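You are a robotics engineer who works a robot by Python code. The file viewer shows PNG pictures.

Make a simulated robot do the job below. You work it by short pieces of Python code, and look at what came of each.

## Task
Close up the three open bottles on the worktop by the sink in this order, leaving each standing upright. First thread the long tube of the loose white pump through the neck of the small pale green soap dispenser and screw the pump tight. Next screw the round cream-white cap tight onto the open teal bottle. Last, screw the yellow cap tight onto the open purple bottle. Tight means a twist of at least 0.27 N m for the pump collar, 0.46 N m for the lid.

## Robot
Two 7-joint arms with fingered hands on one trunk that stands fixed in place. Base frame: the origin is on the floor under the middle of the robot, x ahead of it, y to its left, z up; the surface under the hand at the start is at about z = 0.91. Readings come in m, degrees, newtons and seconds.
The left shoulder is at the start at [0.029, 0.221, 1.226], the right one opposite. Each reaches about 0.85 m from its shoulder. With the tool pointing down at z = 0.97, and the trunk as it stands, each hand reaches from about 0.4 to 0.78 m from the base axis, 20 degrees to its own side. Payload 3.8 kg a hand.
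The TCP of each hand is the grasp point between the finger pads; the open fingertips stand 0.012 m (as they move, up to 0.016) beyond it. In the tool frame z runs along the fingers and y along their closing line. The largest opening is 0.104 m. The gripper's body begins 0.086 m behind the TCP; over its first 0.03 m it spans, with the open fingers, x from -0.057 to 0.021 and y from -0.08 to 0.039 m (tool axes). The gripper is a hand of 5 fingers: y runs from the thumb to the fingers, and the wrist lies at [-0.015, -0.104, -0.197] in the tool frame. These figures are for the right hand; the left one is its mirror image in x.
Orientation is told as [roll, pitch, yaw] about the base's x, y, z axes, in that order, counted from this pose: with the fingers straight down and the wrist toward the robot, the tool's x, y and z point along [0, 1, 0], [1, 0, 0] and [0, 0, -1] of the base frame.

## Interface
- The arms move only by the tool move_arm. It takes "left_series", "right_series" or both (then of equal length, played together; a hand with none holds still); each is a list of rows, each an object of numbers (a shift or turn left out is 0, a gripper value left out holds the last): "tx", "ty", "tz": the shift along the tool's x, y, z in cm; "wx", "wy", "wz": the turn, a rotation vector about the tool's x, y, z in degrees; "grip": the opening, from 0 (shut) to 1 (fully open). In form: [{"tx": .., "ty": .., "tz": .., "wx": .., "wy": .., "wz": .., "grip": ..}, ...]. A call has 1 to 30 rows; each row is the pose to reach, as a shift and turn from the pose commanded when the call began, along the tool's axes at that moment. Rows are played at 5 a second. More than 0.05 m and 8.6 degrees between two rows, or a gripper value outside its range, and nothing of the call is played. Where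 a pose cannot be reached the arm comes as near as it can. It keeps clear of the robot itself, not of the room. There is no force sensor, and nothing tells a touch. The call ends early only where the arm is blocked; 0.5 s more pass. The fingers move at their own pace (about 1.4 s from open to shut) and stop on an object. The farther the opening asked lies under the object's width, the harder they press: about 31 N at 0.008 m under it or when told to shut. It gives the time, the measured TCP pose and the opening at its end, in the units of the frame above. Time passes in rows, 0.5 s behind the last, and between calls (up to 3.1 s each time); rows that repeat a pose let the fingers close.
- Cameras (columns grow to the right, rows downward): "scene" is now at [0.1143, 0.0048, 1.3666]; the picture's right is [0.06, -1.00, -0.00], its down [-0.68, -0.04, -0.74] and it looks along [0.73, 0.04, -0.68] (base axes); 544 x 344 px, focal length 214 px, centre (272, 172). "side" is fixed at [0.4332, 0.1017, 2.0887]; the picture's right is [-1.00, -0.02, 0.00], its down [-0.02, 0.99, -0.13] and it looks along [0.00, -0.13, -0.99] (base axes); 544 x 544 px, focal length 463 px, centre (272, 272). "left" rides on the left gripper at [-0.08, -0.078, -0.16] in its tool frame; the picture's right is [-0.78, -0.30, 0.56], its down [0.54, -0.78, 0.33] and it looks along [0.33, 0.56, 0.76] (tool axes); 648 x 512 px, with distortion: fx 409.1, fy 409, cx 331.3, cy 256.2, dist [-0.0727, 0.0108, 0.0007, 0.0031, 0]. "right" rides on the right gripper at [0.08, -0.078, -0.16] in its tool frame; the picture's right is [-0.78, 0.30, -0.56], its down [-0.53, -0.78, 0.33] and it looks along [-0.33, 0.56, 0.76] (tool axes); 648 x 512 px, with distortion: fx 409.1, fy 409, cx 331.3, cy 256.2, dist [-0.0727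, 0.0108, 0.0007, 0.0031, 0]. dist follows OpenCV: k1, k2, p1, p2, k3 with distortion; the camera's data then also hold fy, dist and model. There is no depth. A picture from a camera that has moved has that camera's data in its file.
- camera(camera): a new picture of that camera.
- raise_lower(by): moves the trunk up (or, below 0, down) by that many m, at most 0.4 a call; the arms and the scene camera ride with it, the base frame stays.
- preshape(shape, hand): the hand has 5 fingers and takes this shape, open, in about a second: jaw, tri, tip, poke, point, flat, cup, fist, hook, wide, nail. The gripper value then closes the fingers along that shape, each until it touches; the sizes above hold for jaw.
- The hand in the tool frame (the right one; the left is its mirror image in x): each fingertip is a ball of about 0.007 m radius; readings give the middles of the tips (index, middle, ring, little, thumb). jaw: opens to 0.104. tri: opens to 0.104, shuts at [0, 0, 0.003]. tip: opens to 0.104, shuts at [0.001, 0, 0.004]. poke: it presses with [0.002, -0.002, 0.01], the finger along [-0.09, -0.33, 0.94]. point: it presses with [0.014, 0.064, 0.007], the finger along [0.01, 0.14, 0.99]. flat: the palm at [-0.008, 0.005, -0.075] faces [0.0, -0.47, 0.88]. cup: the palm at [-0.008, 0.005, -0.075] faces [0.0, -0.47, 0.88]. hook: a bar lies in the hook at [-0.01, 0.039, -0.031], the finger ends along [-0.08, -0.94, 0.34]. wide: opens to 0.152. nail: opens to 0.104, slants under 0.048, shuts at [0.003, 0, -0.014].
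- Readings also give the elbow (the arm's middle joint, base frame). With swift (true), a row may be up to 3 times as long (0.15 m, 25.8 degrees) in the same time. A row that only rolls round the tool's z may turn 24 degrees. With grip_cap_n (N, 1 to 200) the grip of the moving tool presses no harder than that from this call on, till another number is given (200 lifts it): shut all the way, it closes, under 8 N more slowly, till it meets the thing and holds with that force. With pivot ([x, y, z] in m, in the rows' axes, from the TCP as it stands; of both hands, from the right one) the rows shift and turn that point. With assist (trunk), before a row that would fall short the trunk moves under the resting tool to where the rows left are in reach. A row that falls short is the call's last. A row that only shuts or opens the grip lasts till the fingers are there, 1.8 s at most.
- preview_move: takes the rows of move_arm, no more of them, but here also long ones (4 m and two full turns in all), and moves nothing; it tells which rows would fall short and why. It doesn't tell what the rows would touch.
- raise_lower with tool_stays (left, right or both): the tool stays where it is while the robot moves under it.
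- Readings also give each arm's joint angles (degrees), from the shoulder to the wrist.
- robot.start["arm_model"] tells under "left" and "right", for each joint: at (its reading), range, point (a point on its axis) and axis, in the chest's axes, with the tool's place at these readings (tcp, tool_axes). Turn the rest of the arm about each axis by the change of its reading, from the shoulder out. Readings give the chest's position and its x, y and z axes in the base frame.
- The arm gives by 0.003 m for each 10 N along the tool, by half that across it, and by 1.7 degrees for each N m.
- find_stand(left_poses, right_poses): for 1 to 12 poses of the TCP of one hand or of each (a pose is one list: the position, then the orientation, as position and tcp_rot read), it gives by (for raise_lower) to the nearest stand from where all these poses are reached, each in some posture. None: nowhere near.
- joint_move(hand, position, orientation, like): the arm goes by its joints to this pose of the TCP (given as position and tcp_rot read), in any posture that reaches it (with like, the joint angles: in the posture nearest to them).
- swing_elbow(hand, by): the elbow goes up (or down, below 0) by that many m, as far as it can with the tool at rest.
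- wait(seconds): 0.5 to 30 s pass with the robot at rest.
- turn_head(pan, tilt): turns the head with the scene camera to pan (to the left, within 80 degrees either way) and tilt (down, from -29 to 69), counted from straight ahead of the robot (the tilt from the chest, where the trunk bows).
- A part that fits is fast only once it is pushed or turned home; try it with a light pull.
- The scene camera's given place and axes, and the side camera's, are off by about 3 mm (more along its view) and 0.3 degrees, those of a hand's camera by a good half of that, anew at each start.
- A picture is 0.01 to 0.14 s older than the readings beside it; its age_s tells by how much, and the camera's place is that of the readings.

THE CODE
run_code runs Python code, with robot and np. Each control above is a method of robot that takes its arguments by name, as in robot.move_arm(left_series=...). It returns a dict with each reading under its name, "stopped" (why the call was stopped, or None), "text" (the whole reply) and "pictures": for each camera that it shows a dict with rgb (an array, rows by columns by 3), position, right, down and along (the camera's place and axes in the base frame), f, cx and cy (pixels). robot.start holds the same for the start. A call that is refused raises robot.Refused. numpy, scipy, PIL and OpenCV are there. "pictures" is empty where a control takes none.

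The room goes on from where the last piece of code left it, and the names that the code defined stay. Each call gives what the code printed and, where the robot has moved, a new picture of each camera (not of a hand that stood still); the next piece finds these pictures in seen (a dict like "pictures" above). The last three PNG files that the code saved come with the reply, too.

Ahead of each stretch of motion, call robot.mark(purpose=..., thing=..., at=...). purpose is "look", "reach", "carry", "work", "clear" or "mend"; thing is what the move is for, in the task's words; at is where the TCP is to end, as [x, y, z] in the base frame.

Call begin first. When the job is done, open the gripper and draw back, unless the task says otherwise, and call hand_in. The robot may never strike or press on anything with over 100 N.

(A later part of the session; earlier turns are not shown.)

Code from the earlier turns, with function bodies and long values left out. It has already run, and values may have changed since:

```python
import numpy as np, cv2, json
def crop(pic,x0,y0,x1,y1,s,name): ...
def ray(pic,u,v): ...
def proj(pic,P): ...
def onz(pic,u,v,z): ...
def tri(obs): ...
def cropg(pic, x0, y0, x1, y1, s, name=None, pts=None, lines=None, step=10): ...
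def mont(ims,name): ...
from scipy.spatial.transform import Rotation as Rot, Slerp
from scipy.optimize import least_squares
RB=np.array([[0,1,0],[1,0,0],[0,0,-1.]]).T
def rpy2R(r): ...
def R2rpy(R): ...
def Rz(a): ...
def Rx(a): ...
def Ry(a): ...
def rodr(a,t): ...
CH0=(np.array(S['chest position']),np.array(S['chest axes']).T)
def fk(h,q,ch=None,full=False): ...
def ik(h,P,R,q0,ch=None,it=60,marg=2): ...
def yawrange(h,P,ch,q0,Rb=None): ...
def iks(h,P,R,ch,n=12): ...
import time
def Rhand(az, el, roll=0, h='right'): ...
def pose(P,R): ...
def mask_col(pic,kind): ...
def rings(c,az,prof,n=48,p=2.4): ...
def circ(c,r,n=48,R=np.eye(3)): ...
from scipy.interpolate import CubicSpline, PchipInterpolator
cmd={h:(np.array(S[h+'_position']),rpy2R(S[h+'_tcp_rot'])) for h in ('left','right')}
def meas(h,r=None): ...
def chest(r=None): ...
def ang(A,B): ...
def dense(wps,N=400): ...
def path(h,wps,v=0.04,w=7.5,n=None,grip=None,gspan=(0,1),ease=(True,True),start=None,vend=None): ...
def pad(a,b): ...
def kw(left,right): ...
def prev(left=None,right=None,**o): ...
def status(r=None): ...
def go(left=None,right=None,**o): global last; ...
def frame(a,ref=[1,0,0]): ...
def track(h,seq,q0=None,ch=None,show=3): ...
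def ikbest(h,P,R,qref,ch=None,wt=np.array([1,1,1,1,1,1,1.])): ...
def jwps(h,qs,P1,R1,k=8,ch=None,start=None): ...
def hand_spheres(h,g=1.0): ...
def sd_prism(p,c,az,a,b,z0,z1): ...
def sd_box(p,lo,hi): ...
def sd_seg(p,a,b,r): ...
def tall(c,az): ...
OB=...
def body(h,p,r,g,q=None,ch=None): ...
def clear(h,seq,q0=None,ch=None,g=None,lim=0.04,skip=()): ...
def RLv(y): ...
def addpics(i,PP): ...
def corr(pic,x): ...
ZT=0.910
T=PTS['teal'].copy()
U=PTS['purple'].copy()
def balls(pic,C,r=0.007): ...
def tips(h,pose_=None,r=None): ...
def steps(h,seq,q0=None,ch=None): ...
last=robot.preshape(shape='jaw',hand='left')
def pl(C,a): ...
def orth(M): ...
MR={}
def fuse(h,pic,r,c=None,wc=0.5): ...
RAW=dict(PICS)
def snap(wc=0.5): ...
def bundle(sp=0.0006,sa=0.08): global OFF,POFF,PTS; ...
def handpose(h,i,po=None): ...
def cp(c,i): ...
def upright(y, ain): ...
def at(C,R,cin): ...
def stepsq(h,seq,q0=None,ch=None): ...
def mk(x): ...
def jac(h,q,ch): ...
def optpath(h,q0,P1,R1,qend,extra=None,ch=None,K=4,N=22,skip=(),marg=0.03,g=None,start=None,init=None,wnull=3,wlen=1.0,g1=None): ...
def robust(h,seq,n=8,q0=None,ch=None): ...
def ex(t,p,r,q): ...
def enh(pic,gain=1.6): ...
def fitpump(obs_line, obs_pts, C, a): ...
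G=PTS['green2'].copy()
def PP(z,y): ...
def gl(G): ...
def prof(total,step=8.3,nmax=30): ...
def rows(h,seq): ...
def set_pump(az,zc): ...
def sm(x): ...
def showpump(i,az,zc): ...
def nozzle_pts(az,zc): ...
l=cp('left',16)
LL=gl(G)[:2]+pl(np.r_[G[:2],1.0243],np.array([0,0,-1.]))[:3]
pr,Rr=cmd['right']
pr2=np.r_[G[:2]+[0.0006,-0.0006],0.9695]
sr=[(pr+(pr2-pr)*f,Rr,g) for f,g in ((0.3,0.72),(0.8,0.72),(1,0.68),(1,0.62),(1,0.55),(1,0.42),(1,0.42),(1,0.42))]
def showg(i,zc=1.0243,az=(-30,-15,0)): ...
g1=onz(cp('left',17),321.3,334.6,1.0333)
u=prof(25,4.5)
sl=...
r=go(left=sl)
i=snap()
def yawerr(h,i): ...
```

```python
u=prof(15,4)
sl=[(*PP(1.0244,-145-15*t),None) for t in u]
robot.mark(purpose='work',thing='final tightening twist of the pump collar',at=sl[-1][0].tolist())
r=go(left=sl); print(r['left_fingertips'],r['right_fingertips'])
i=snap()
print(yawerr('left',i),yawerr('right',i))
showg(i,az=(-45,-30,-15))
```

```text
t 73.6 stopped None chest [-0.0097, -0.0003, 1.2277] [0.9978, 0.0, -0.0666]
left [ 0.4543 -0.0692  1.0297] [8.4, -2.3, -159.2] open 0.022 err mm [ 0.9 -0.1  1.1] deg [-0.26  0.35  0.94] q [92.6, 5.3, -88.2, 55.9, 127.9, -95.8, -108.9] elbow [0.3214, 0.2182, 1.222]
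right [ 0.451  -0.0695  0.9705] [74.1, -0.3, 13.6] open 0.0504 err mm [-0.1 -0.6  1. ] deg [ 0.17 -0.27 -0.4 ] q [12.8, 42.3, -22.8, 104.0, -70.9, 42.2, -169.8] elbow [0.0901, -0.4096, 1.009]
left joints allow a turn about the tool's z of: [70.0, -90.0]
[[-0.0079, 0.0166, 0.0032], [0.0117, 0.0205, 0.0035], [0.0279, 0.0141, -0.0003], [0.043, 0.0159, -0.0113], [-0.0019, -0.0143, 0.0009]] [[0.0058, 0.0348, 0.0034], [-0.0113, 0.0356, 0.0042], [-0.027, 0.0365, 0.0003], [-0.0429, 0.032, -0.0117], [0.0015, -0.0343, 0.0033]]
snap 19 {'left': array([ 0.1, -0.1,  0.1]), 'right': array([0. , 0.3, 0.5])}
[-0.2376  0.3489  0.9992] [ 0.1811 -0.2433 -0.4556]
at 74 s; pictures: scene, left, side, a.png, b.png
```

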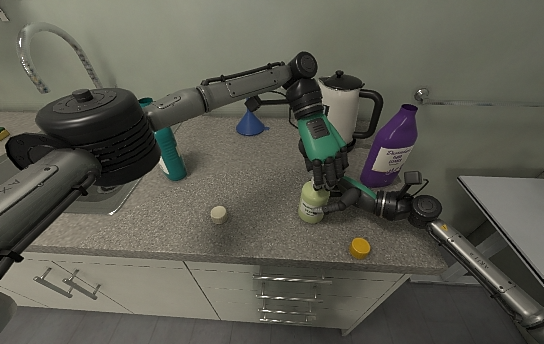

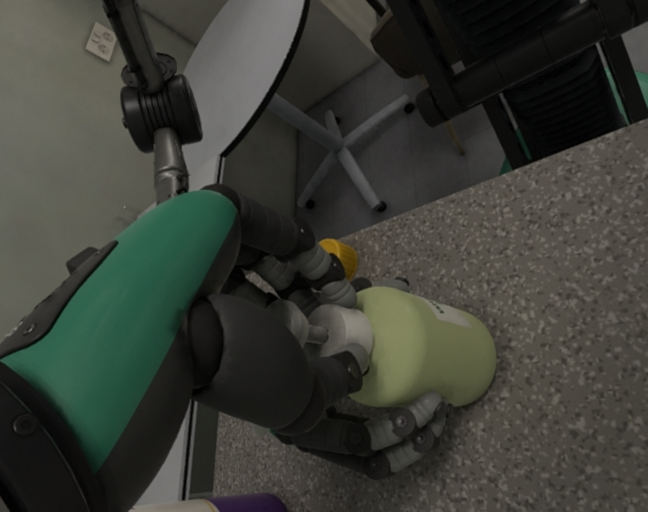

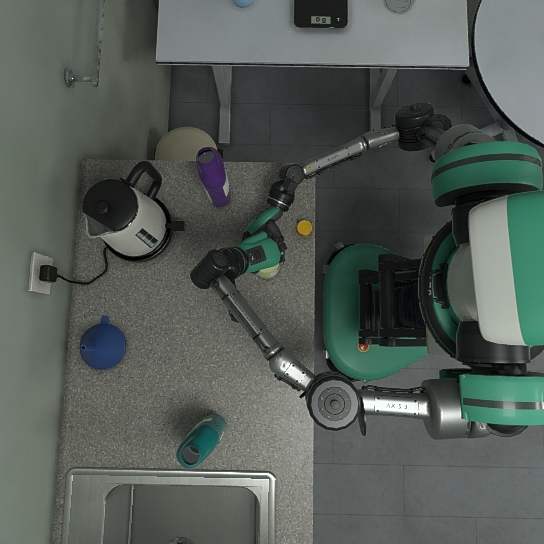

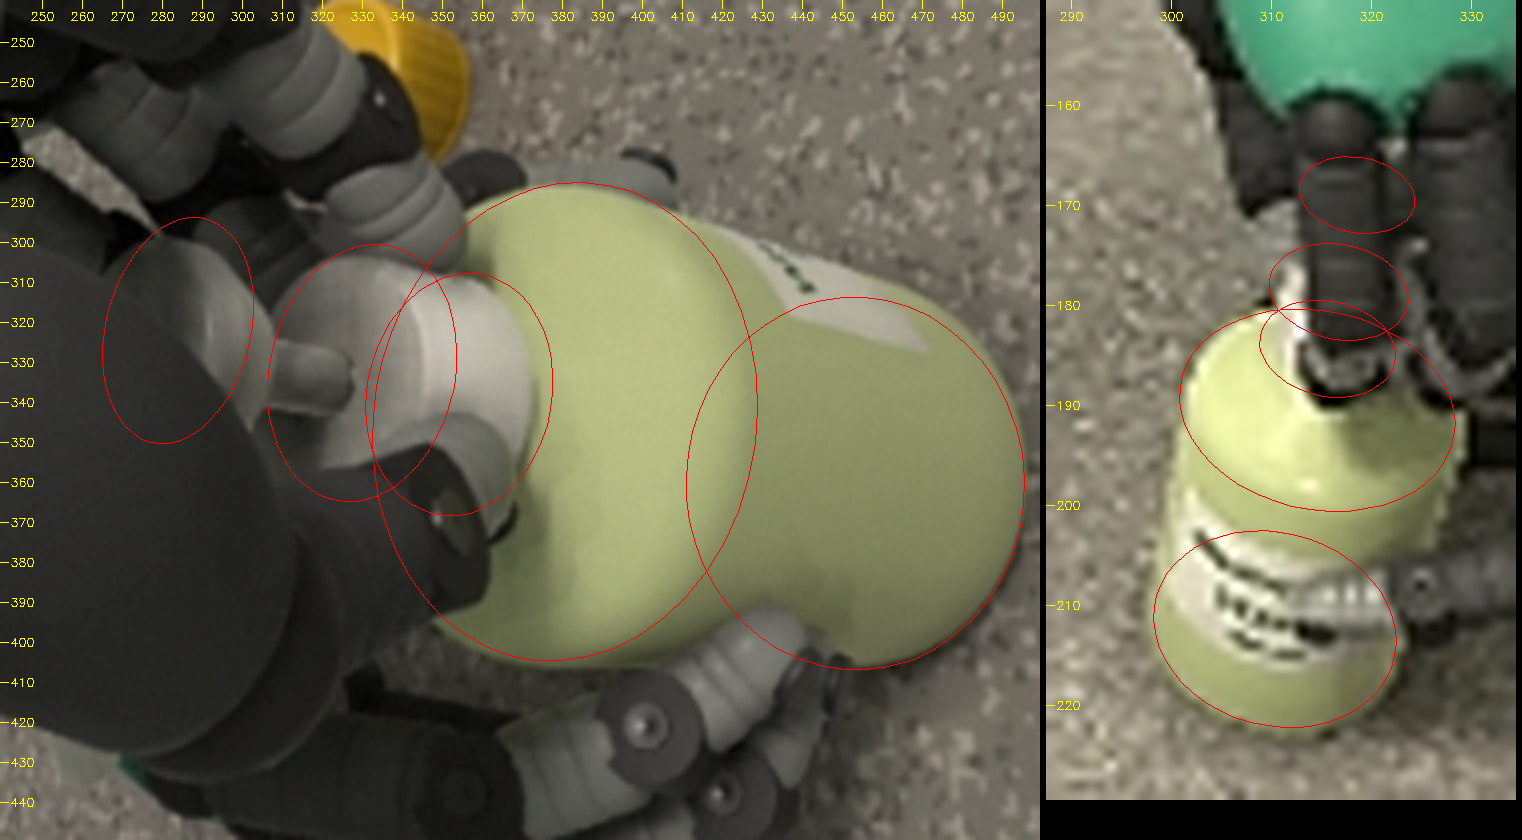

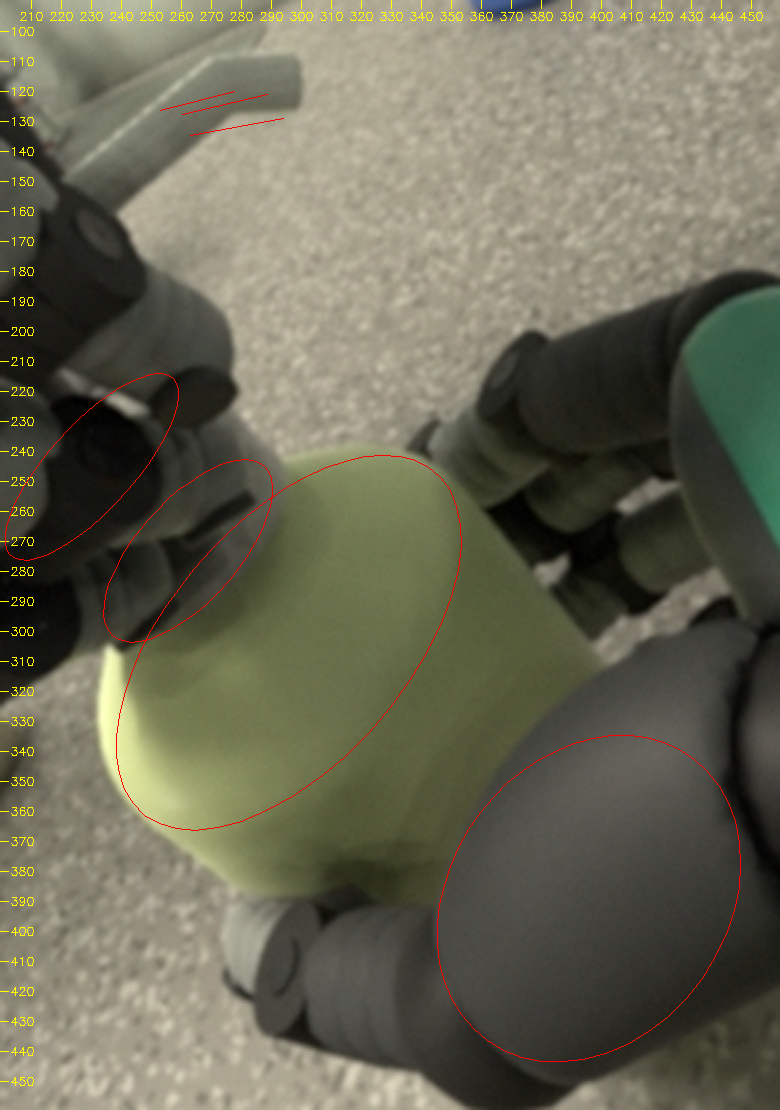

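```python
def fs(**k):
    try:
        r=robot.find_stand(**k); return r.get('by')
    except Exception as e: return str(e)
print(last['trunk travel left (down, up)'])
t0=time.time()
# reach probe: right hand, wrist straight ahead of the shoulder
Rp=Rhand(20,0); wr=np.array([-0.015,-0.104,-0.197])
for zw in (0.9,1.05,1.2,1.35):
    print(zw,[(round(xw,2),fs(right_poses=[pose(np.array([xw,-0.221,zw])-Rp@wr,Rp)])) for xw in np.arange(0.54,0.80,0.02)])
print(time.time()-t0)
```

```text
[-0.301, 0.155]
0.9 [(np.float64(0.54), -0.2), (np.float64(0.56), -0.2), (np.float64(0.58), -0.2), (np.float64(0.6), -0.3), (np.float64(0.62), -0.3), (np.float64(0.64), -0.3), (np.float64(0.66), -0.3), (np.float64(0.68), -0.3), (np.float64(0.7), -0.3), (np.float64(0.72), -0.3), (np.float64(0.74), -0.3), (np.float64(0.76), None), (np.float64(0.78), None)]
1.05 [(np.float64(0.54), -0.1), (np.float64(0.56), -0.2), (np.float64(0.58), -0.2), (np.float64(0.6), -0.2), (np.float64(0.62), -0.3), (np.float64(0.64), -0.3), (np.float64(0.66), -0.3), (np.float64(0.68), -0.3), (np.float64(0.7), -0.3), (np.float64(0.72), None), (np.float64(0.74), None), (np.float64(0.76), None), (np.float64(0.78), None)]
1.2 [(np.float64(0.54), -0.1), (np.float64(0.56), -0.2), (np.float64(0.58), -0.2), (np.float64(0.6), -0.2), (np.float64(0.62), -0.2), (np.float64(0.64), -0.2), (np.float64(0.66), None), (np.float64(0.68), None), (np.float64(0.7), None), (np.float64(0.72), None), (np.float64(0.74), None), (np.float64(0.76), None), (np.float64(0.78), None)]
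1.35 [(np.float64(0.54), 0.0), (np.float64(0.56), 0.0), (np.float64(0.58), 0.0), (np.float64(0.6), 0.0), (np.float64(0.62), None), (np.float64(0.64), None), (np.float64(0.66), None), (np.float64(0.68), None), (np.float64(0.7), None), (np.float64(0.72), None), (np.float64(0.74), None), (np.float64(0.76), None), (np.float64(0.78), None)]
8.140848636627197
at 74 s; pictures: scene, side
```

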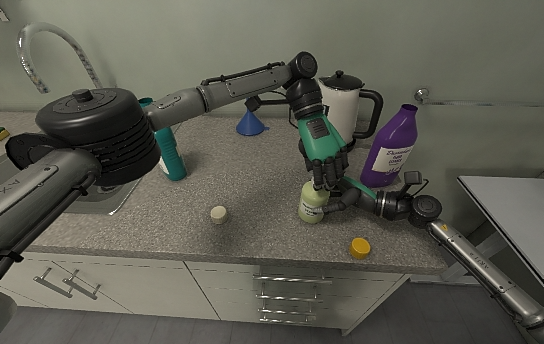

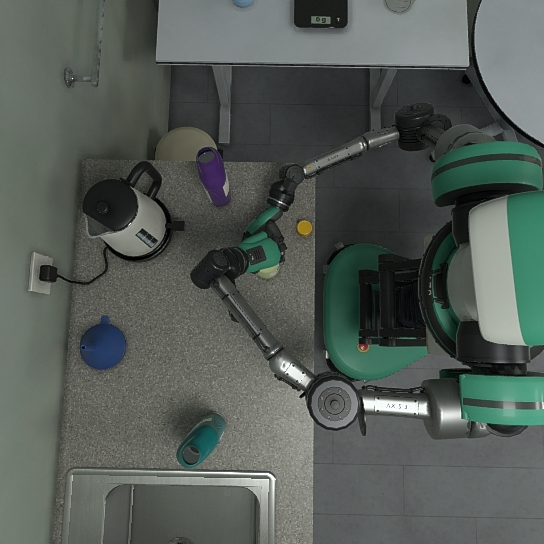

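```python
def chs(dz,dx,pitch): return (CH0[0]+[dx,0,dz],Ry(pitch))
for ch,nm in ((chs(0,0,3.8),'0'),(chs(-0.1,0.02,6),'-0.1'),(chs(-0.2,0.06,12),'-0.2')):
  for az in (48,58,68):
    for back in (0.0,0.02):
        R=Rhand(az,10); P=np.r_[T[:2]-back*np.array([np.cos(np.radians(48)),np.sin(np.radians(48))]),1.04]
        q,e=ikbest('right',P,R,np.array([80,-10,-90,50,-90,-60,-90.]),ch)
        print(nm,az,back,q.round(0),round(e,4))
for az in (48,53,58,63,68):
    print(az,[fs(right_poses=[pose(np.r_[T[:2]-back*np.array([np.cos(np.radians(48)),np.sin(np.radians(48))]),1.04],Rhand(az,10))]) for back in (0,0.01,0.02,0.03)])
for az in (-65,-70,-75,-80):
    print(az,[fs(left_poses=[pose(np.r_[U[:2]-back*np.array([np.cos(np.radians(-75)),np.sin(np.radians(-75))]),z],Rhand(az,el,h='left'))]) for back,z,el in ((0,1.04,10),(0.02,1.04,10),(0,1.05,25),(0.02,1.05,25))])
```

```text
0 48 0.0 [  80.  -20. -107.   56.   -4.  -63. -169.] 0.0487
0 48 0.02 [  81.  -20. -108.   59.   -3.  -66. -169.] 0.0337
0 58 0.0 [  81.  -20. -107.   53.   -6.  -52. -169.] 0.025
0 58 0.02 [  82.  -20. -109.   56.   -4.  -56. -169.] 0.0092
0 68 0.0 [  80.  -20. -106.   48.  -11.  -40. -169.] 0.005
0 68 0.02 [  82.  -17. -108.   56.   -9.  -44. -168.] 0.0
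-0.1 48 0.0 [ 102.  -20. -109.   66.   15.  -68. -169.] 0.0407
-0.1 48 0.02 [ 103.  -20. -109.   69.   16.  -71. -169.] 0.0267
-0.1 58 0.0 [ 103.  -20. -111.   64.   15.  -57. -169.] 0.016
-0.1 58 0.02 [ 105.  -20. -111.   67.   17.  -61. -169.] 0.0014
-0.1 68 0.0 [ 104.  -18. -112.   63.   12.  -46. -169.] 0.0
-0.1 68 0.02 [ 104.  -14. -111.   70.   11.  -50. -169.] 0.0
-0.2 48 0.0 [ 128.  -20. -107.   74.   34.  -70. -169.] 0.0364
-0.2 48 0.02 [ 130.  -20. -107.   76.   36.  -73. -169.] 0.0229
-0.2 58 0.0 [ 131.  -20. -111.   73.   35.  -59. -169.] 0.0117
-0.2 58 0.02 [ 133.  -19. -110.   76.   37.  -62. -169.] 0.0
-0.2 68 0.0 [ 131.  -17. -112.   73.   32.  -48. -169.] 0.0
-0.2 68 0.02 [ 131.  -13. -110.   80.   30.  -51. -169.] 0.0
48 [None, None, -0.2, -0.2]
53 [-0.2, -0.2, -0.2, -0.2]
58 [-0.2, -0.2, -0.2, -0.2]
63 [-0.2, -0.2, -0.2, -0.2]
68 [-0.2, -0.2, -0.2, -0.2]
-65 [-0.2, -0.1, -0.2, -0.1]
-70 [-0.1, -0.1, -0.2, -0.1]
-75 [-0.1, -0.1, -0.2, -0.1]
-80 [-0.2, -0.1, -0.2, -0.1]
at 74 s; pictures: scene, side
```

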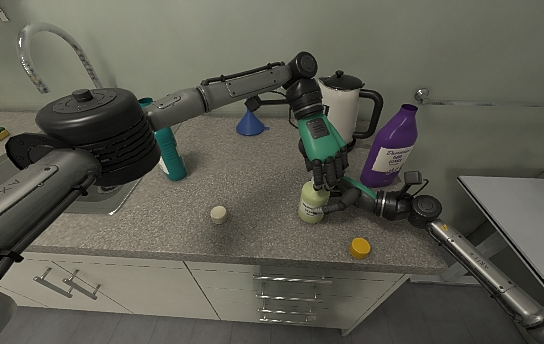

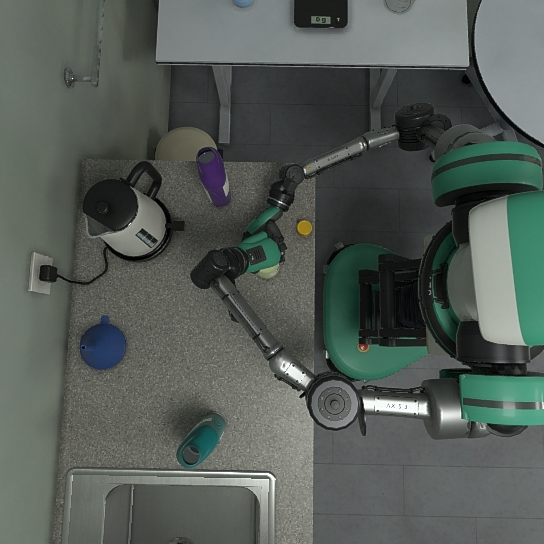

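```python
ax48=np.array([np.cos(np.radians(48)),np.sin(np.radians(48))]); ax75=np.array([np.cos(np.radians(-75)),np.sin(np.radians(-75))])
hT=pose(np.r_[T[:2]-0.008*ax48,1.04],Rhand(55,10))
print('teal',[(y,fs(right_poses=[hT],left_poses=[pose(np.r_[T[:2],1.145],Rz(y)@RB)])) for y in range(-120,140,15)])
hU=pose(np.r_[U[:2]-0.008*ax75,1.05],Rhand(-75,25,h='left'))
print('purple',[(y,fs(left_poses=[hU],right_poses=[pose(np.r_[U[:2],1.145],Rz(y)@RB)])) for y in range(-135,130,15)])
for ch,nm in ((chs(0,0,3.8),'0'),(chs(-0.1,0.02,6),'-0.1'),(chs(-0.2,0.06,12),'-0.2')):
  for az in (48,55):
    R=Rhand(az,10); P=np.r_[T[:2]-0.008*ax48,1.04]
    q,e=ikbest('right',P,R,np.array([70,-10,-60,40,140,60,-20.]),ch); print(nm,az,q.round(0),round(e,4),fk('right',q,ch,True)[2][3].round(2))
  for el in (10,25):
    for qr in ([70,-10,-60,40,40,60,80.],[70,-10,-60,40,-140,-60,-80.]):
      q,e=ikbest('left',np.r_[U[:2]-0.008*ax75,1.05],Rhand(-75,el,h='left'),np.array(qr),ch); print('  left',nm,el,q.round(0),round(e,4),fk('left',q,ch,True)[2][3].round(2))
```

```text
teal [(-120, None), (-105, None), (-90, None), (-75, None), (-60, None), (-45, -0.2), (-30, -0.2), (-15, -0.2), (0, -0.2), (15, -0.2), (30, -0.2), (45, -0.2), (60, -0.2), (75, -0.2), (90, -0.2), (105, None), (120, None), (135, None)]
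purple [(-135, None), (-120, None), (-105, -0.1), (-90, -0.1), (-75, -0.1), (-60, -0.1), (-45, -0.1), (-30, -0.1), (-15, -0.1), (0, -0.1), (15, -0.1), (30, -0.1), (45, -0.1), (60, -0.1), (75, -0.1), (90, None), (105, None), (120, None)]
0 48 [ 68. -20. -90.  55. 161.  62.  -3.] 0.0357 [ 0.27 -0.09  1.11]
0 55 [ 69. -20. -90.  53. 161.  55.  -3.] 0.0189 [ 0.27 -0.09  1.12]
  left 0 10 [ 34. -20. -35.  71.  -5. -25.  91.] 0.0 [0.18 0.11 1.01]
  left 0 10 [  34.  -20.  -30.   69. -161.   21. -114.] 0.03 [0.19 0.11 1.01]
  left 0 25 [ 52.  -9. -55.  72.   2. -43. 108.] 0.0 [0.25 0.15 1.05]
  left 0 25 [ 109.  -12. -129.   72. -161.   32.   13.] 0.004 [0.3  0.14 1.29]
-0.1 48 [ 72. -20. -78.  65. 161.  69. -17.] 0.0286 [ 0.29 -0.09  1.02]
-0.1 55 [ 70. -20. -75.  64. 161.  62. -21.] 0.012 [ 0.29 -0.09  1.02]
  left -0.1 10 [ 46. -15. -43.  83.  -3. -41. 104.] 0.0 [0.24 0.13 0.93]
  left -0.1 10 [ 135.  -20. -138.   83. -161.   37.   48.] 0.0285 [0.27 0.1  1.28]
  left -0.1 25 [ 68.  -5. -60.  81.  12. -56. 115.] 0.0 [0.31 0.17 1.  ]
  left -0.1 25 [  79.   -0.  -73.   81. -161.   53.  -52.] 0.0 [0.33 0.19 1.05]
-0.2 48 [ 79. -20. -69.  77. 161.  77. -29.] 0.042 [ 0.34 -0.1   0.93]
-0.2 55 [ 76. -20. -66.  78. 161.  70. -34.] 0.0302 [ 0.33 -0.1   0.92]
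  left -0.2 10 [ 65. -13. -47.  92.   2. -58. 112.] 0.0 [0.32 0.13 0.87]
  left -0.2 10 [ 110.    6.  -90.   92. -161.   49.  -14.] 0.0 [0.38 0.22 1.06]
  left -0.2 25 [ 90.  -4. -62.  87.  24. -67. 121.] 0.0 [0.37 0.17 0.97]
  left -0.2 25 [  97.   -1.  -69.   87. -150.   64.  -52.] 0.0 [0.38 0.19 1.01]
at 74 s; pictures: scene, side
```

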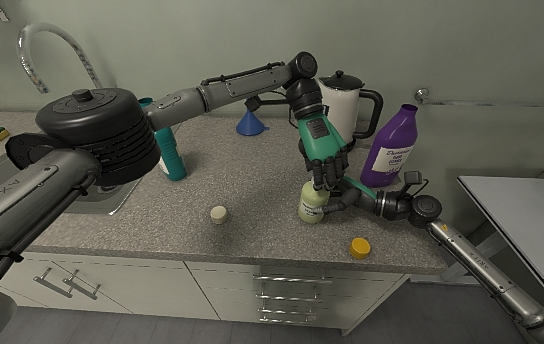

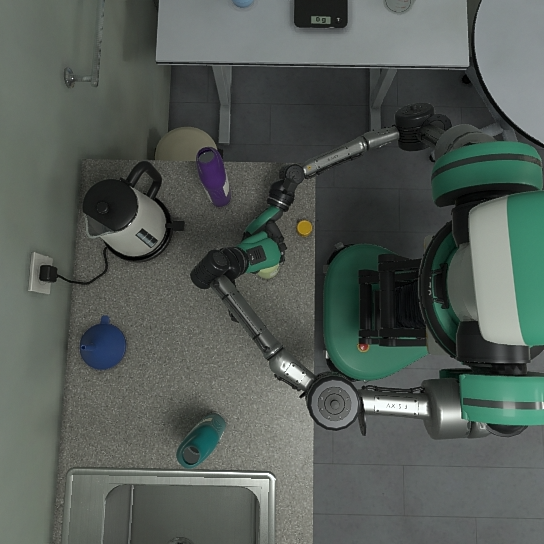

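```python
robot.mark(purpose='clear',thing='let go of the pump collar and the green soap dispenser',at=cmd['left'][0].tolist())
sl=[(*cmd['left'],g) for g in (0.3,0.45,0.6,0.66,0.66,0.66)]
sr=[(*cmd['right'],g) for g in (0.42,0.48,0.58,0.72,0.86,0.95)]
r=go(left=sl,right=sr)
i=snap()
print(yawerr('left',i),yawerr('right',i))
def camrot(c,i,j,box,ZP=ZT):
    # rigid change of the camera between two pictures, from the worktop and room seen in box
    a=cv2.cvtColor(np.asarray(RAW[(c,i)]['rgb']).astype(np.uint8),cv2.COLOR_RGB2GRAY); b=cv2.cvtColor(np.asarray(RAW[(c,j)]['rgb']).astype(np.uint8),cv2.COLOR_RGB2GRAY)
    m=np.zeros_like(a)
    for x0,y0,x1,y1 in box: m[y0:y1,x0:x1]=255
    p=cv2.goodFeaturesToTrack(a,400,0.02,8,mask=m); q,st,_=cv2.calcOpticalFlowPyrLK(a,b,p,None,winSize=(25,25),maxLevel=3)
    p=p[st[:,0]==1,0]; q=q[st[:,0]==1,0]; A=cp(c,i); W=np.array([onz(A,u,v,ZP) for u,v in p])
    s=least_squares(lambda x:(proj(corr(A,x),W)-q).ravel(),np.zeros(6),x_scale=1e-3,loss='soft_l1',f_scale=0.3)
    R=np.array([A['right'],A['down'],A['along']]).T
    print(c,len(p),'rms',np.sqrt(np.mean(s.fun**2)).round(2),'turn (base xyz, deg)',np.degrees(R@s.x[3:]).round(2),'shift mm',(R@s.x[:3]*1000).round(1))
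camrot('left',19,i,[(510,200,640,500),(440,230,520,290),(420,440,520,505)])
camrot('right',19,i,[(330,100,520,170),(480,70,640,170),(130,400,260,505),(400,460,500,510)])
showg(i,az=(-45,-30,-15))
```

```text
t 77.3 stopped None chest [-0.0095, -0.0004, 1.2277] [0.9978, 0.0, -0.0668]
left [ 0.4531 -0.0691  1.0298] [8.4, -2.3, -159.7] open 0.0701 err mm [-0.3  0.   1.2] deg [-0.26  0.35  0.44] q [92.6, 5.0, -88.3, 55.6, 127.8, -96.1, -109.5] elbow [0.3238, 0.2151, 1.2199]
right [ 0.4498 -0.0687  0.9691] [74.0, -0.1, 14.2] open 0.095 err mm [-1.3  0.2 -0.4] deg [ 0.02 -0.1   0.2 ] q [13.1, 42.1, -22.9, 103.6, -70.5, 43.1, -170.1] elbow [0.0924, -0.407, 1.0079]
left joints allow a turn about the tool's z of: [70.0, -90.0]
right joints allow a turn about the tool's z of: [180.0, 0.0]
snap 20 {'left': array([-0.5, -0.2,  0.4]), 'right': array([-0.5,  0.3, -0.3])}
[-0.2659  0.3083  0.3916] [ 0.0494 -0.0908  0.1914]
left 387 rms 4.87 turn (base xyz, deg) [-0.1  -0.1  -0.68] shift mm [ 1.2 -0.1 -0.6]
right 349 rms 56.55 turn (base xyz, deg) [0.26 0.23 0.87] shift mm [ 2.8 -1.5 -1.6]
at 77 s; pictures: scene, right, left, side, a.png, b.png
```

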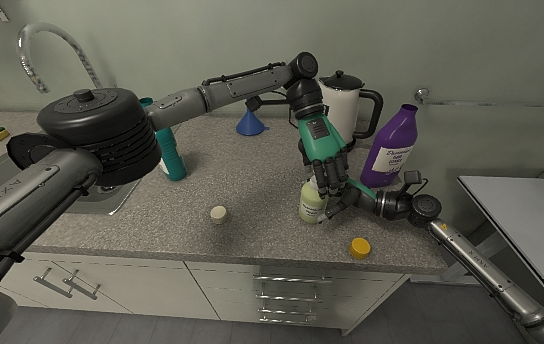

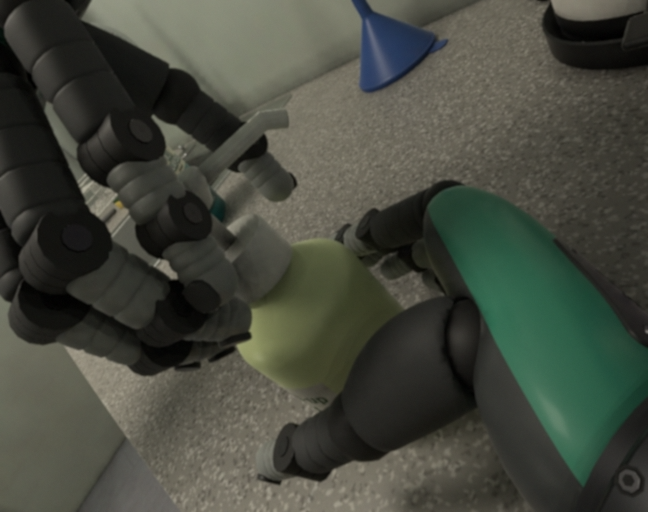

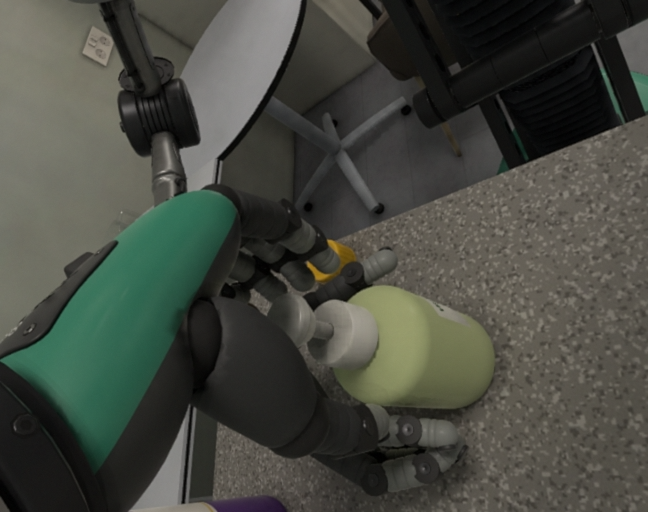

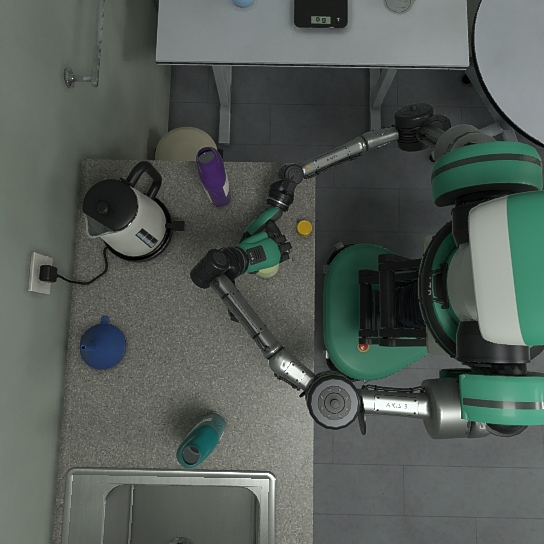

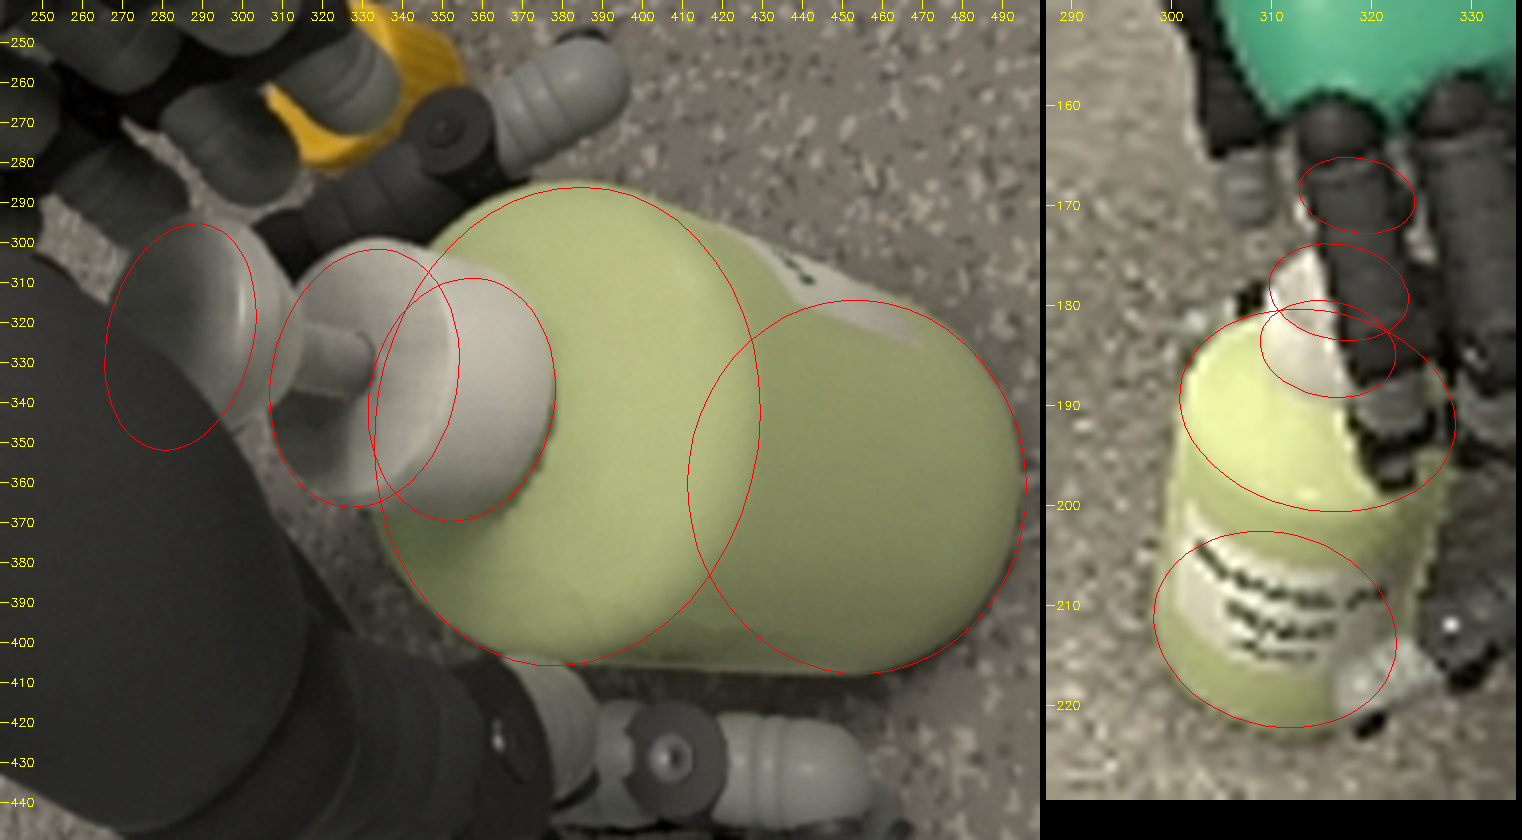

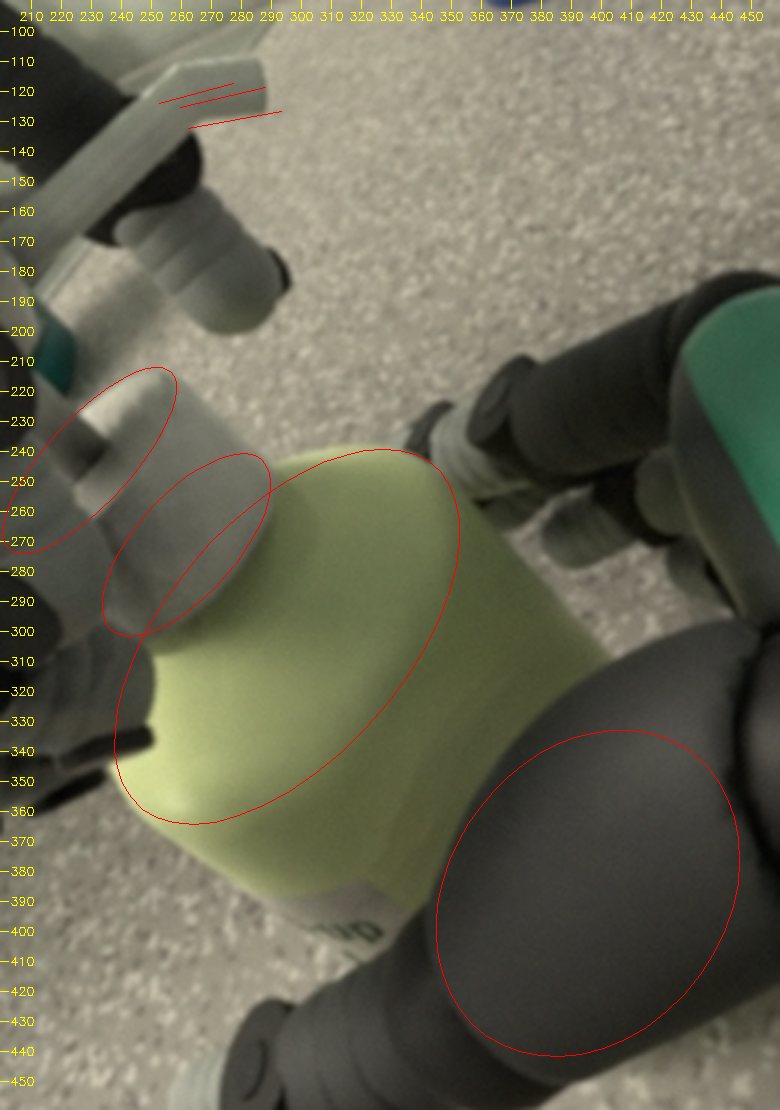

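```python
from scipy.ndimage import distance_transform_edt, map_coordinates, binary_fill_holes, label
def silh(pic,kind,c):
    a=cv2.GaussianBlur(np.asarray(pic['rgb']).astype(np.float32),(0,0),0.6); r,g,b=a[...,0],a[...,1],a[...,2]
    m=((b-r>6)&(g-r>8)) if kind=='teal' else ((b-g>7)&(r-g>1))
    return m
ZS=np.array([0.915,0.935,0.97,1.0,1.025,1.05,1.07,1.09,1.11,1.125,1.143])
def model_pts(c,az,A,B,p,n=40):
    z=np.linspace(ZS[0],ZS[-1],40); a=PchipInterpolator(ZS,A)(z); b=PchipInterpolator(ZS,B)(z)
    return rings(c,az,list(zip(z,a,b)),n,p)
def render(pic,Rg,box,s=3):
    x0,y0,x1,y1=box; im=np.zeros(((y1-y0)*s,(x1-x0)*s),np.uint8); q=[((proj(pic,r)-[x0,y0]+.5)*s) for r in Rg]
    for u,v in zip(q[:-1],q[1:]): cv2.fillConvexPoly(im,cv2.convexHull((np.r_[u,v]*16).astype(np.int32)),255,cv2.LINE_AA,4)
    return im
def outline(pic,Rg,box,s):
    im=cropg(enh(pic,1.3),*box,s); m=render(pic,Rg,box,s); cs,_=cv2.findContours((m>127).astype(np.uint8),cv2.RETR_EXTERNAL,cv2.CHAIN_APPROX_NONE); cv2.drawContours(im,cs,-1,(255,0,0),1); return im
A=np.array([0.047,0.051,0.049,0.046,0.047,0.052,0.052,0.043,0.029,0.019,0.0165]); B=np.array([0.027,0.030,0.030,0.030,0.030,0.031,0.030,0.026,0.021,0.0172,0.0165])
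def showfit(azT,azU,A,B,p=2.2):
    RT=model_pts(T,azT,A,B,p); RU=model_pts(U,azU,A,B,p)
    mont([outline(cp('right',1),RT,(40,160,220,315),4),outline(cp('left',0),RT,(265,275,405,365),4),outline(cp('side',0),RT,(170,405,235,475),6)],'a.png')
    mont([outline(cp('left',9),RU,(85,0,355,210),3),outline(cp('right',0),RU,(200,285,345,380),4),outline(cp('side',15),RU,(185,140,240,215),6)],'b.png')
    mont([outline(cp('left',5),RT,(50,80,255,200),4),outline(cp('scene',0),RT,(130,90,195,190),5),outline(cp('scene',0),RU,(350,95,425,195),5)],'c.png')
T=PTS['teal'].copy(); U=PTS['purple'].copy(); CC=PTS['cream'].copy(); YC=PTS['yellow'].copy()
showfit(48,-75,A,B)
```

```text
at 77 s; pictures: a.png, b.png, c.png
```

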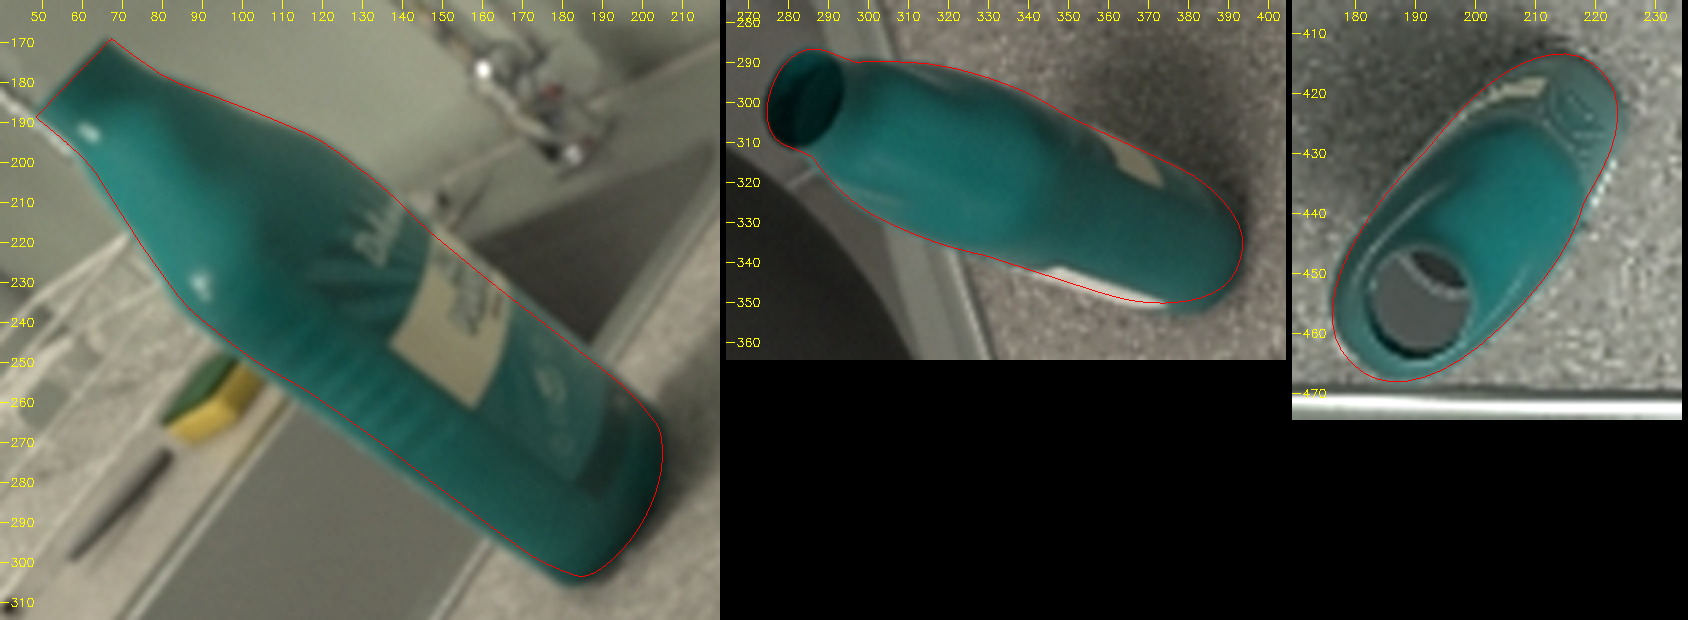

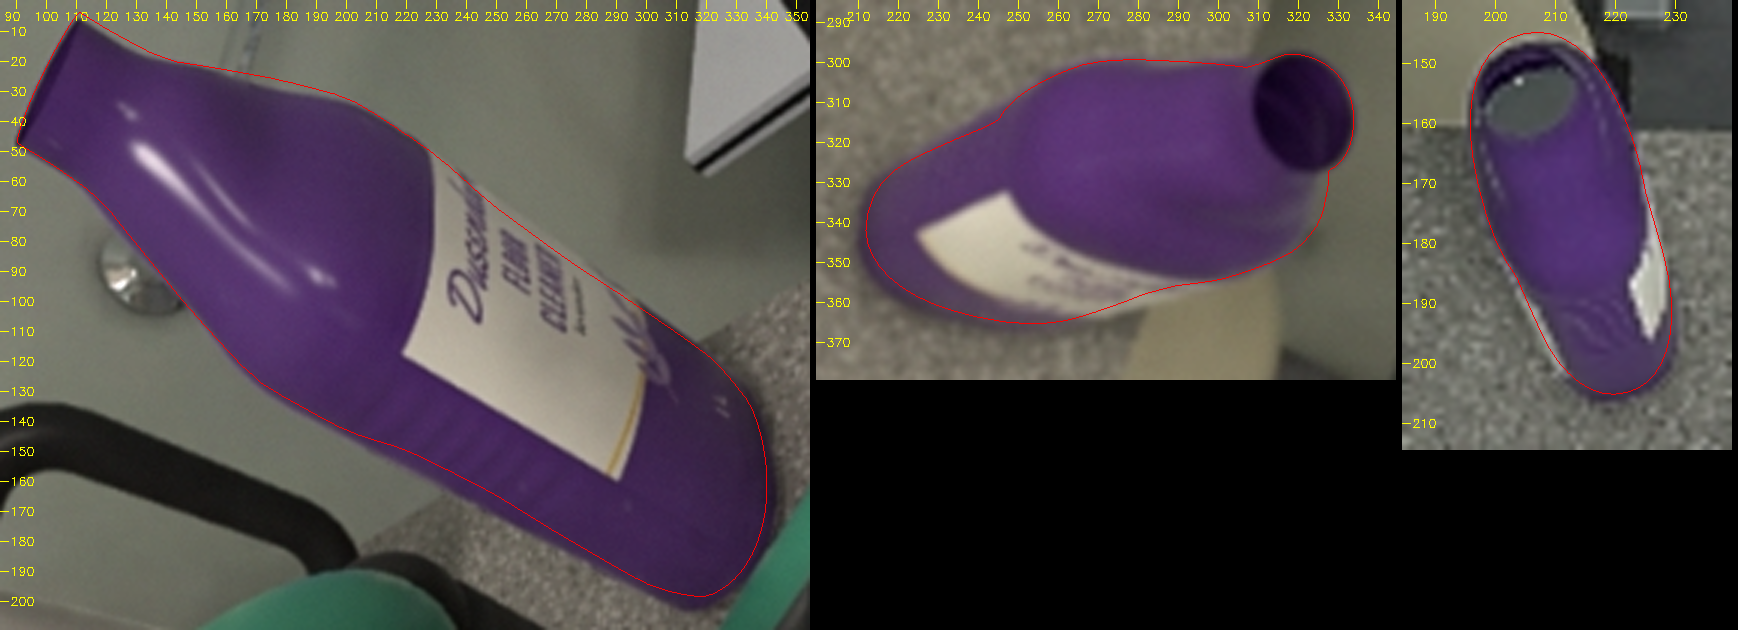

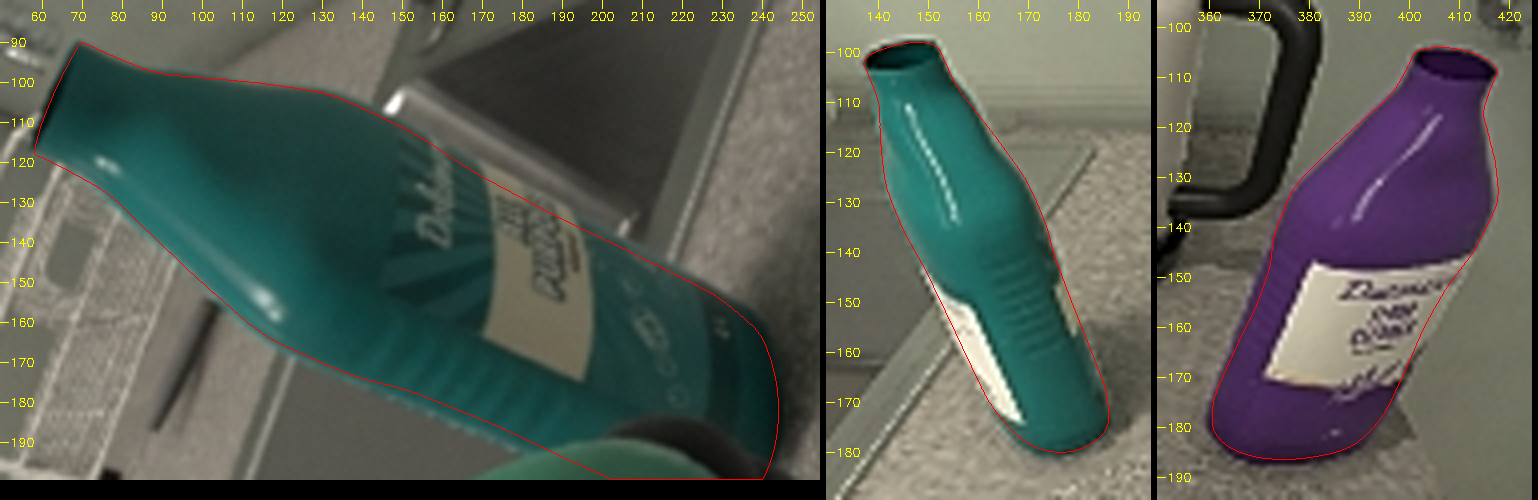

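```python
A=np.array([0.049,0.052,0.052,0.051,0.050,0.051,0.050,0.041,0.027,0.018,0.0163]); B=np.array([0.029,0.031,0.032,0.032,0.031,0.030,0.0285,0.024,0.019,0.0168,0.0163])
G[:2]=[0.4528,-0.0712]; set_pump(-28,1.0243)
OB['teal']=tall(T,47); OB['purple']=tall(U,-73)
OB['faucet']=lambda p: np.minimum(sd_seg(p,[0.86,0.6,0.91],[0.84,0.62,1.27],0.03),sd_seg(p,[0.84,0.62,1.27],[0.66,0.66,1.2],0.05))
ax47=np.array([np.cos(np.radians(47)),np.sin(np.radians(47))])
pL,RLc=cmd['left']; pR,RRc=cmd['right']
Lseq=[(pL+[0,0,0.08],RLc,None),(np.array([0.44,0.2,1.2]),Rz(-90)@RB,None),(np.array([0.5,0.35,1.3]),Rz(-30)@RB,None),(np.array([0.55,0.36,1.3]),Rz(0)@RB,None),(np.array([0.55,0.36,1.3]),Rz(0)@RB,None),(np.array([0.55,0.36,1.3]),Rz(0)@RB,None)]
for el in (10,25):
  for az in (55,62,70):
    for back in (0.005,0.02):
        P=np.r_[T[:2]-back*ax47,1.04]; R=Rhand(az,el)
        Rseq=[(pR,RRc,None),(pR+[0,-0.02,0.14],Rhand(95,30),None),(np.array([0.5,-0.03,1.13]),Rhand(65,35),None),(np.array([0.48,0.15,1.08]),Rhand(az,25),None),(P-0.08*R[:,2],R,None),(P,R,None)]
        r=robot.preview_move(**kw(Lseq,Rseq)); q,e=ikbest('right',P,R,np.array([85,-10,-110,55,0,-55,-150.]))
        print(el,az,back,q.round(0),round(e,3),'|',[l[:230] for l in r['text'].split('\n') if 'fingertips' not in l])
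```

```text
10 55 0.005 [  81.  -20. -108.   55.   -5.  -57. -169.] 0.027 | ['right hand would fall short: row 6 (row 6: joint 2, 5 at its end (1 is at the shoulder); short by 0.051 m and 0.0 degrees; the last pose is in reach with the trunk moved by -0.05 m; with assist the robot looks for a place from whi']
10 55 0.02 [  82.  -20. -108.   57.   -4.  -59. -169.] 0.016 | ['right hand would fall short: row 6 (row 6: joint 2, 5 at its end (1 is at the shoulder); short by 0.037 m and 0.0 degrees; another posture of the arm reaches the last pose; with assist the robot looks for a place from which the ro']
10 62 0.005 [  81.  -20. -108.   53.   -7.  -49. -169.] 0.012 | ['right hand would fall short: row 6 (row 6: joint 2, 5 at its end (1 is at the shoulder); short by 0.052 m and 1.0 degrees; another posture of the arm reaches the last pose; with assist the robot looks for a place from which the ro']
10 62 0.02 [  82.  -20. -109.   55.   -5.  -51. -169.] 0.0 | ['right hand would fall short: row 6 (row 6: joint 2, 5 at its end (1 is at the shoulder); short by 0.04 m and 1.0 degrees; another posture of the arm reaches the last pose; with assist the robot looks for a place from which the row']
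10 70 0.005 [  84.  -20. -112.   50.   -8.  -39. -164.] 0.0 | ['right hand would fall short: row 4, 5, 6 (row 4: joint 5 at its end (1 is at the shoulder); short by 0.035 m and 2.0 degrees; another posture of the arm reaches the last pose; with assist the robot looks for a place from which the']
10 70 0.02 [  89.  -18. -117.   57.   -5.  -43. -159.] 0.0 | ['right hand would fall short: row 4, 5, 6 (row 4: joint 5 at its end (1 is at the shoulder); short by 0.035 m and 2.0 degrees; another posture of the arm reaches the last pose; with assist the robot looks for a place from which the']
25 55 0.005 [ 100.  -20. -122.   65.   23.  -54. -169.] 0.054 | ['right hand would fall short: row 6 (row 6: joint 2, 5 at its end (1 is at the shoulder); short by 0.02 m and 0.0 degrees; the last pose is in reach with the trunk moved by -0.15 m; with assist the robot looks for a place from whic']
25 55 0.02 [ 101.  -20. -122.   67.   25.  -56. -169.] 0.044 | ['right hand would fall short: row 6 (row 6: joint 2, 5 at its end (1 is at the shoulder); short by 0.005 m and 0.0 degrees; the last pose is in reach with the trunk moved by -0.15 m; with assist the robot looks for a place from whi']
25 62 0.005 [ 101.  -20. -124.   63.   22.  -46. -169.] 0.041 | ['every row is in reach']
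25 62 0.02 [ 103.  -20. -125.   66.   24.  -48. -169.] 0.031 | ['every row is in reach']
25 70 0.005 [ 102.  -20. -126.   61.   20.  -37. -169.] 0.027 | ['right hand would fall short: row 4 (row 4: joint 5 at its end (1 is at the shoulder); short by 0.035 m and 2.0 degrees; another posture of the arm reaches the last pose; with assist the robot looks for a place from which the rows ']
25 70 0.02 [ 104.  -20. -127.   63.   22.  -38. -169.] 0.017 | ['right hand would fall short: row 4 (row 4: joint 5 at its end (1 is at the shoulder); short by 0.035 m and 2.0 degrees; another posture of the arm reaches the last pose; with assist the robot looks for a place from which the rows ']
at 77 s; pictures: scene, side
```

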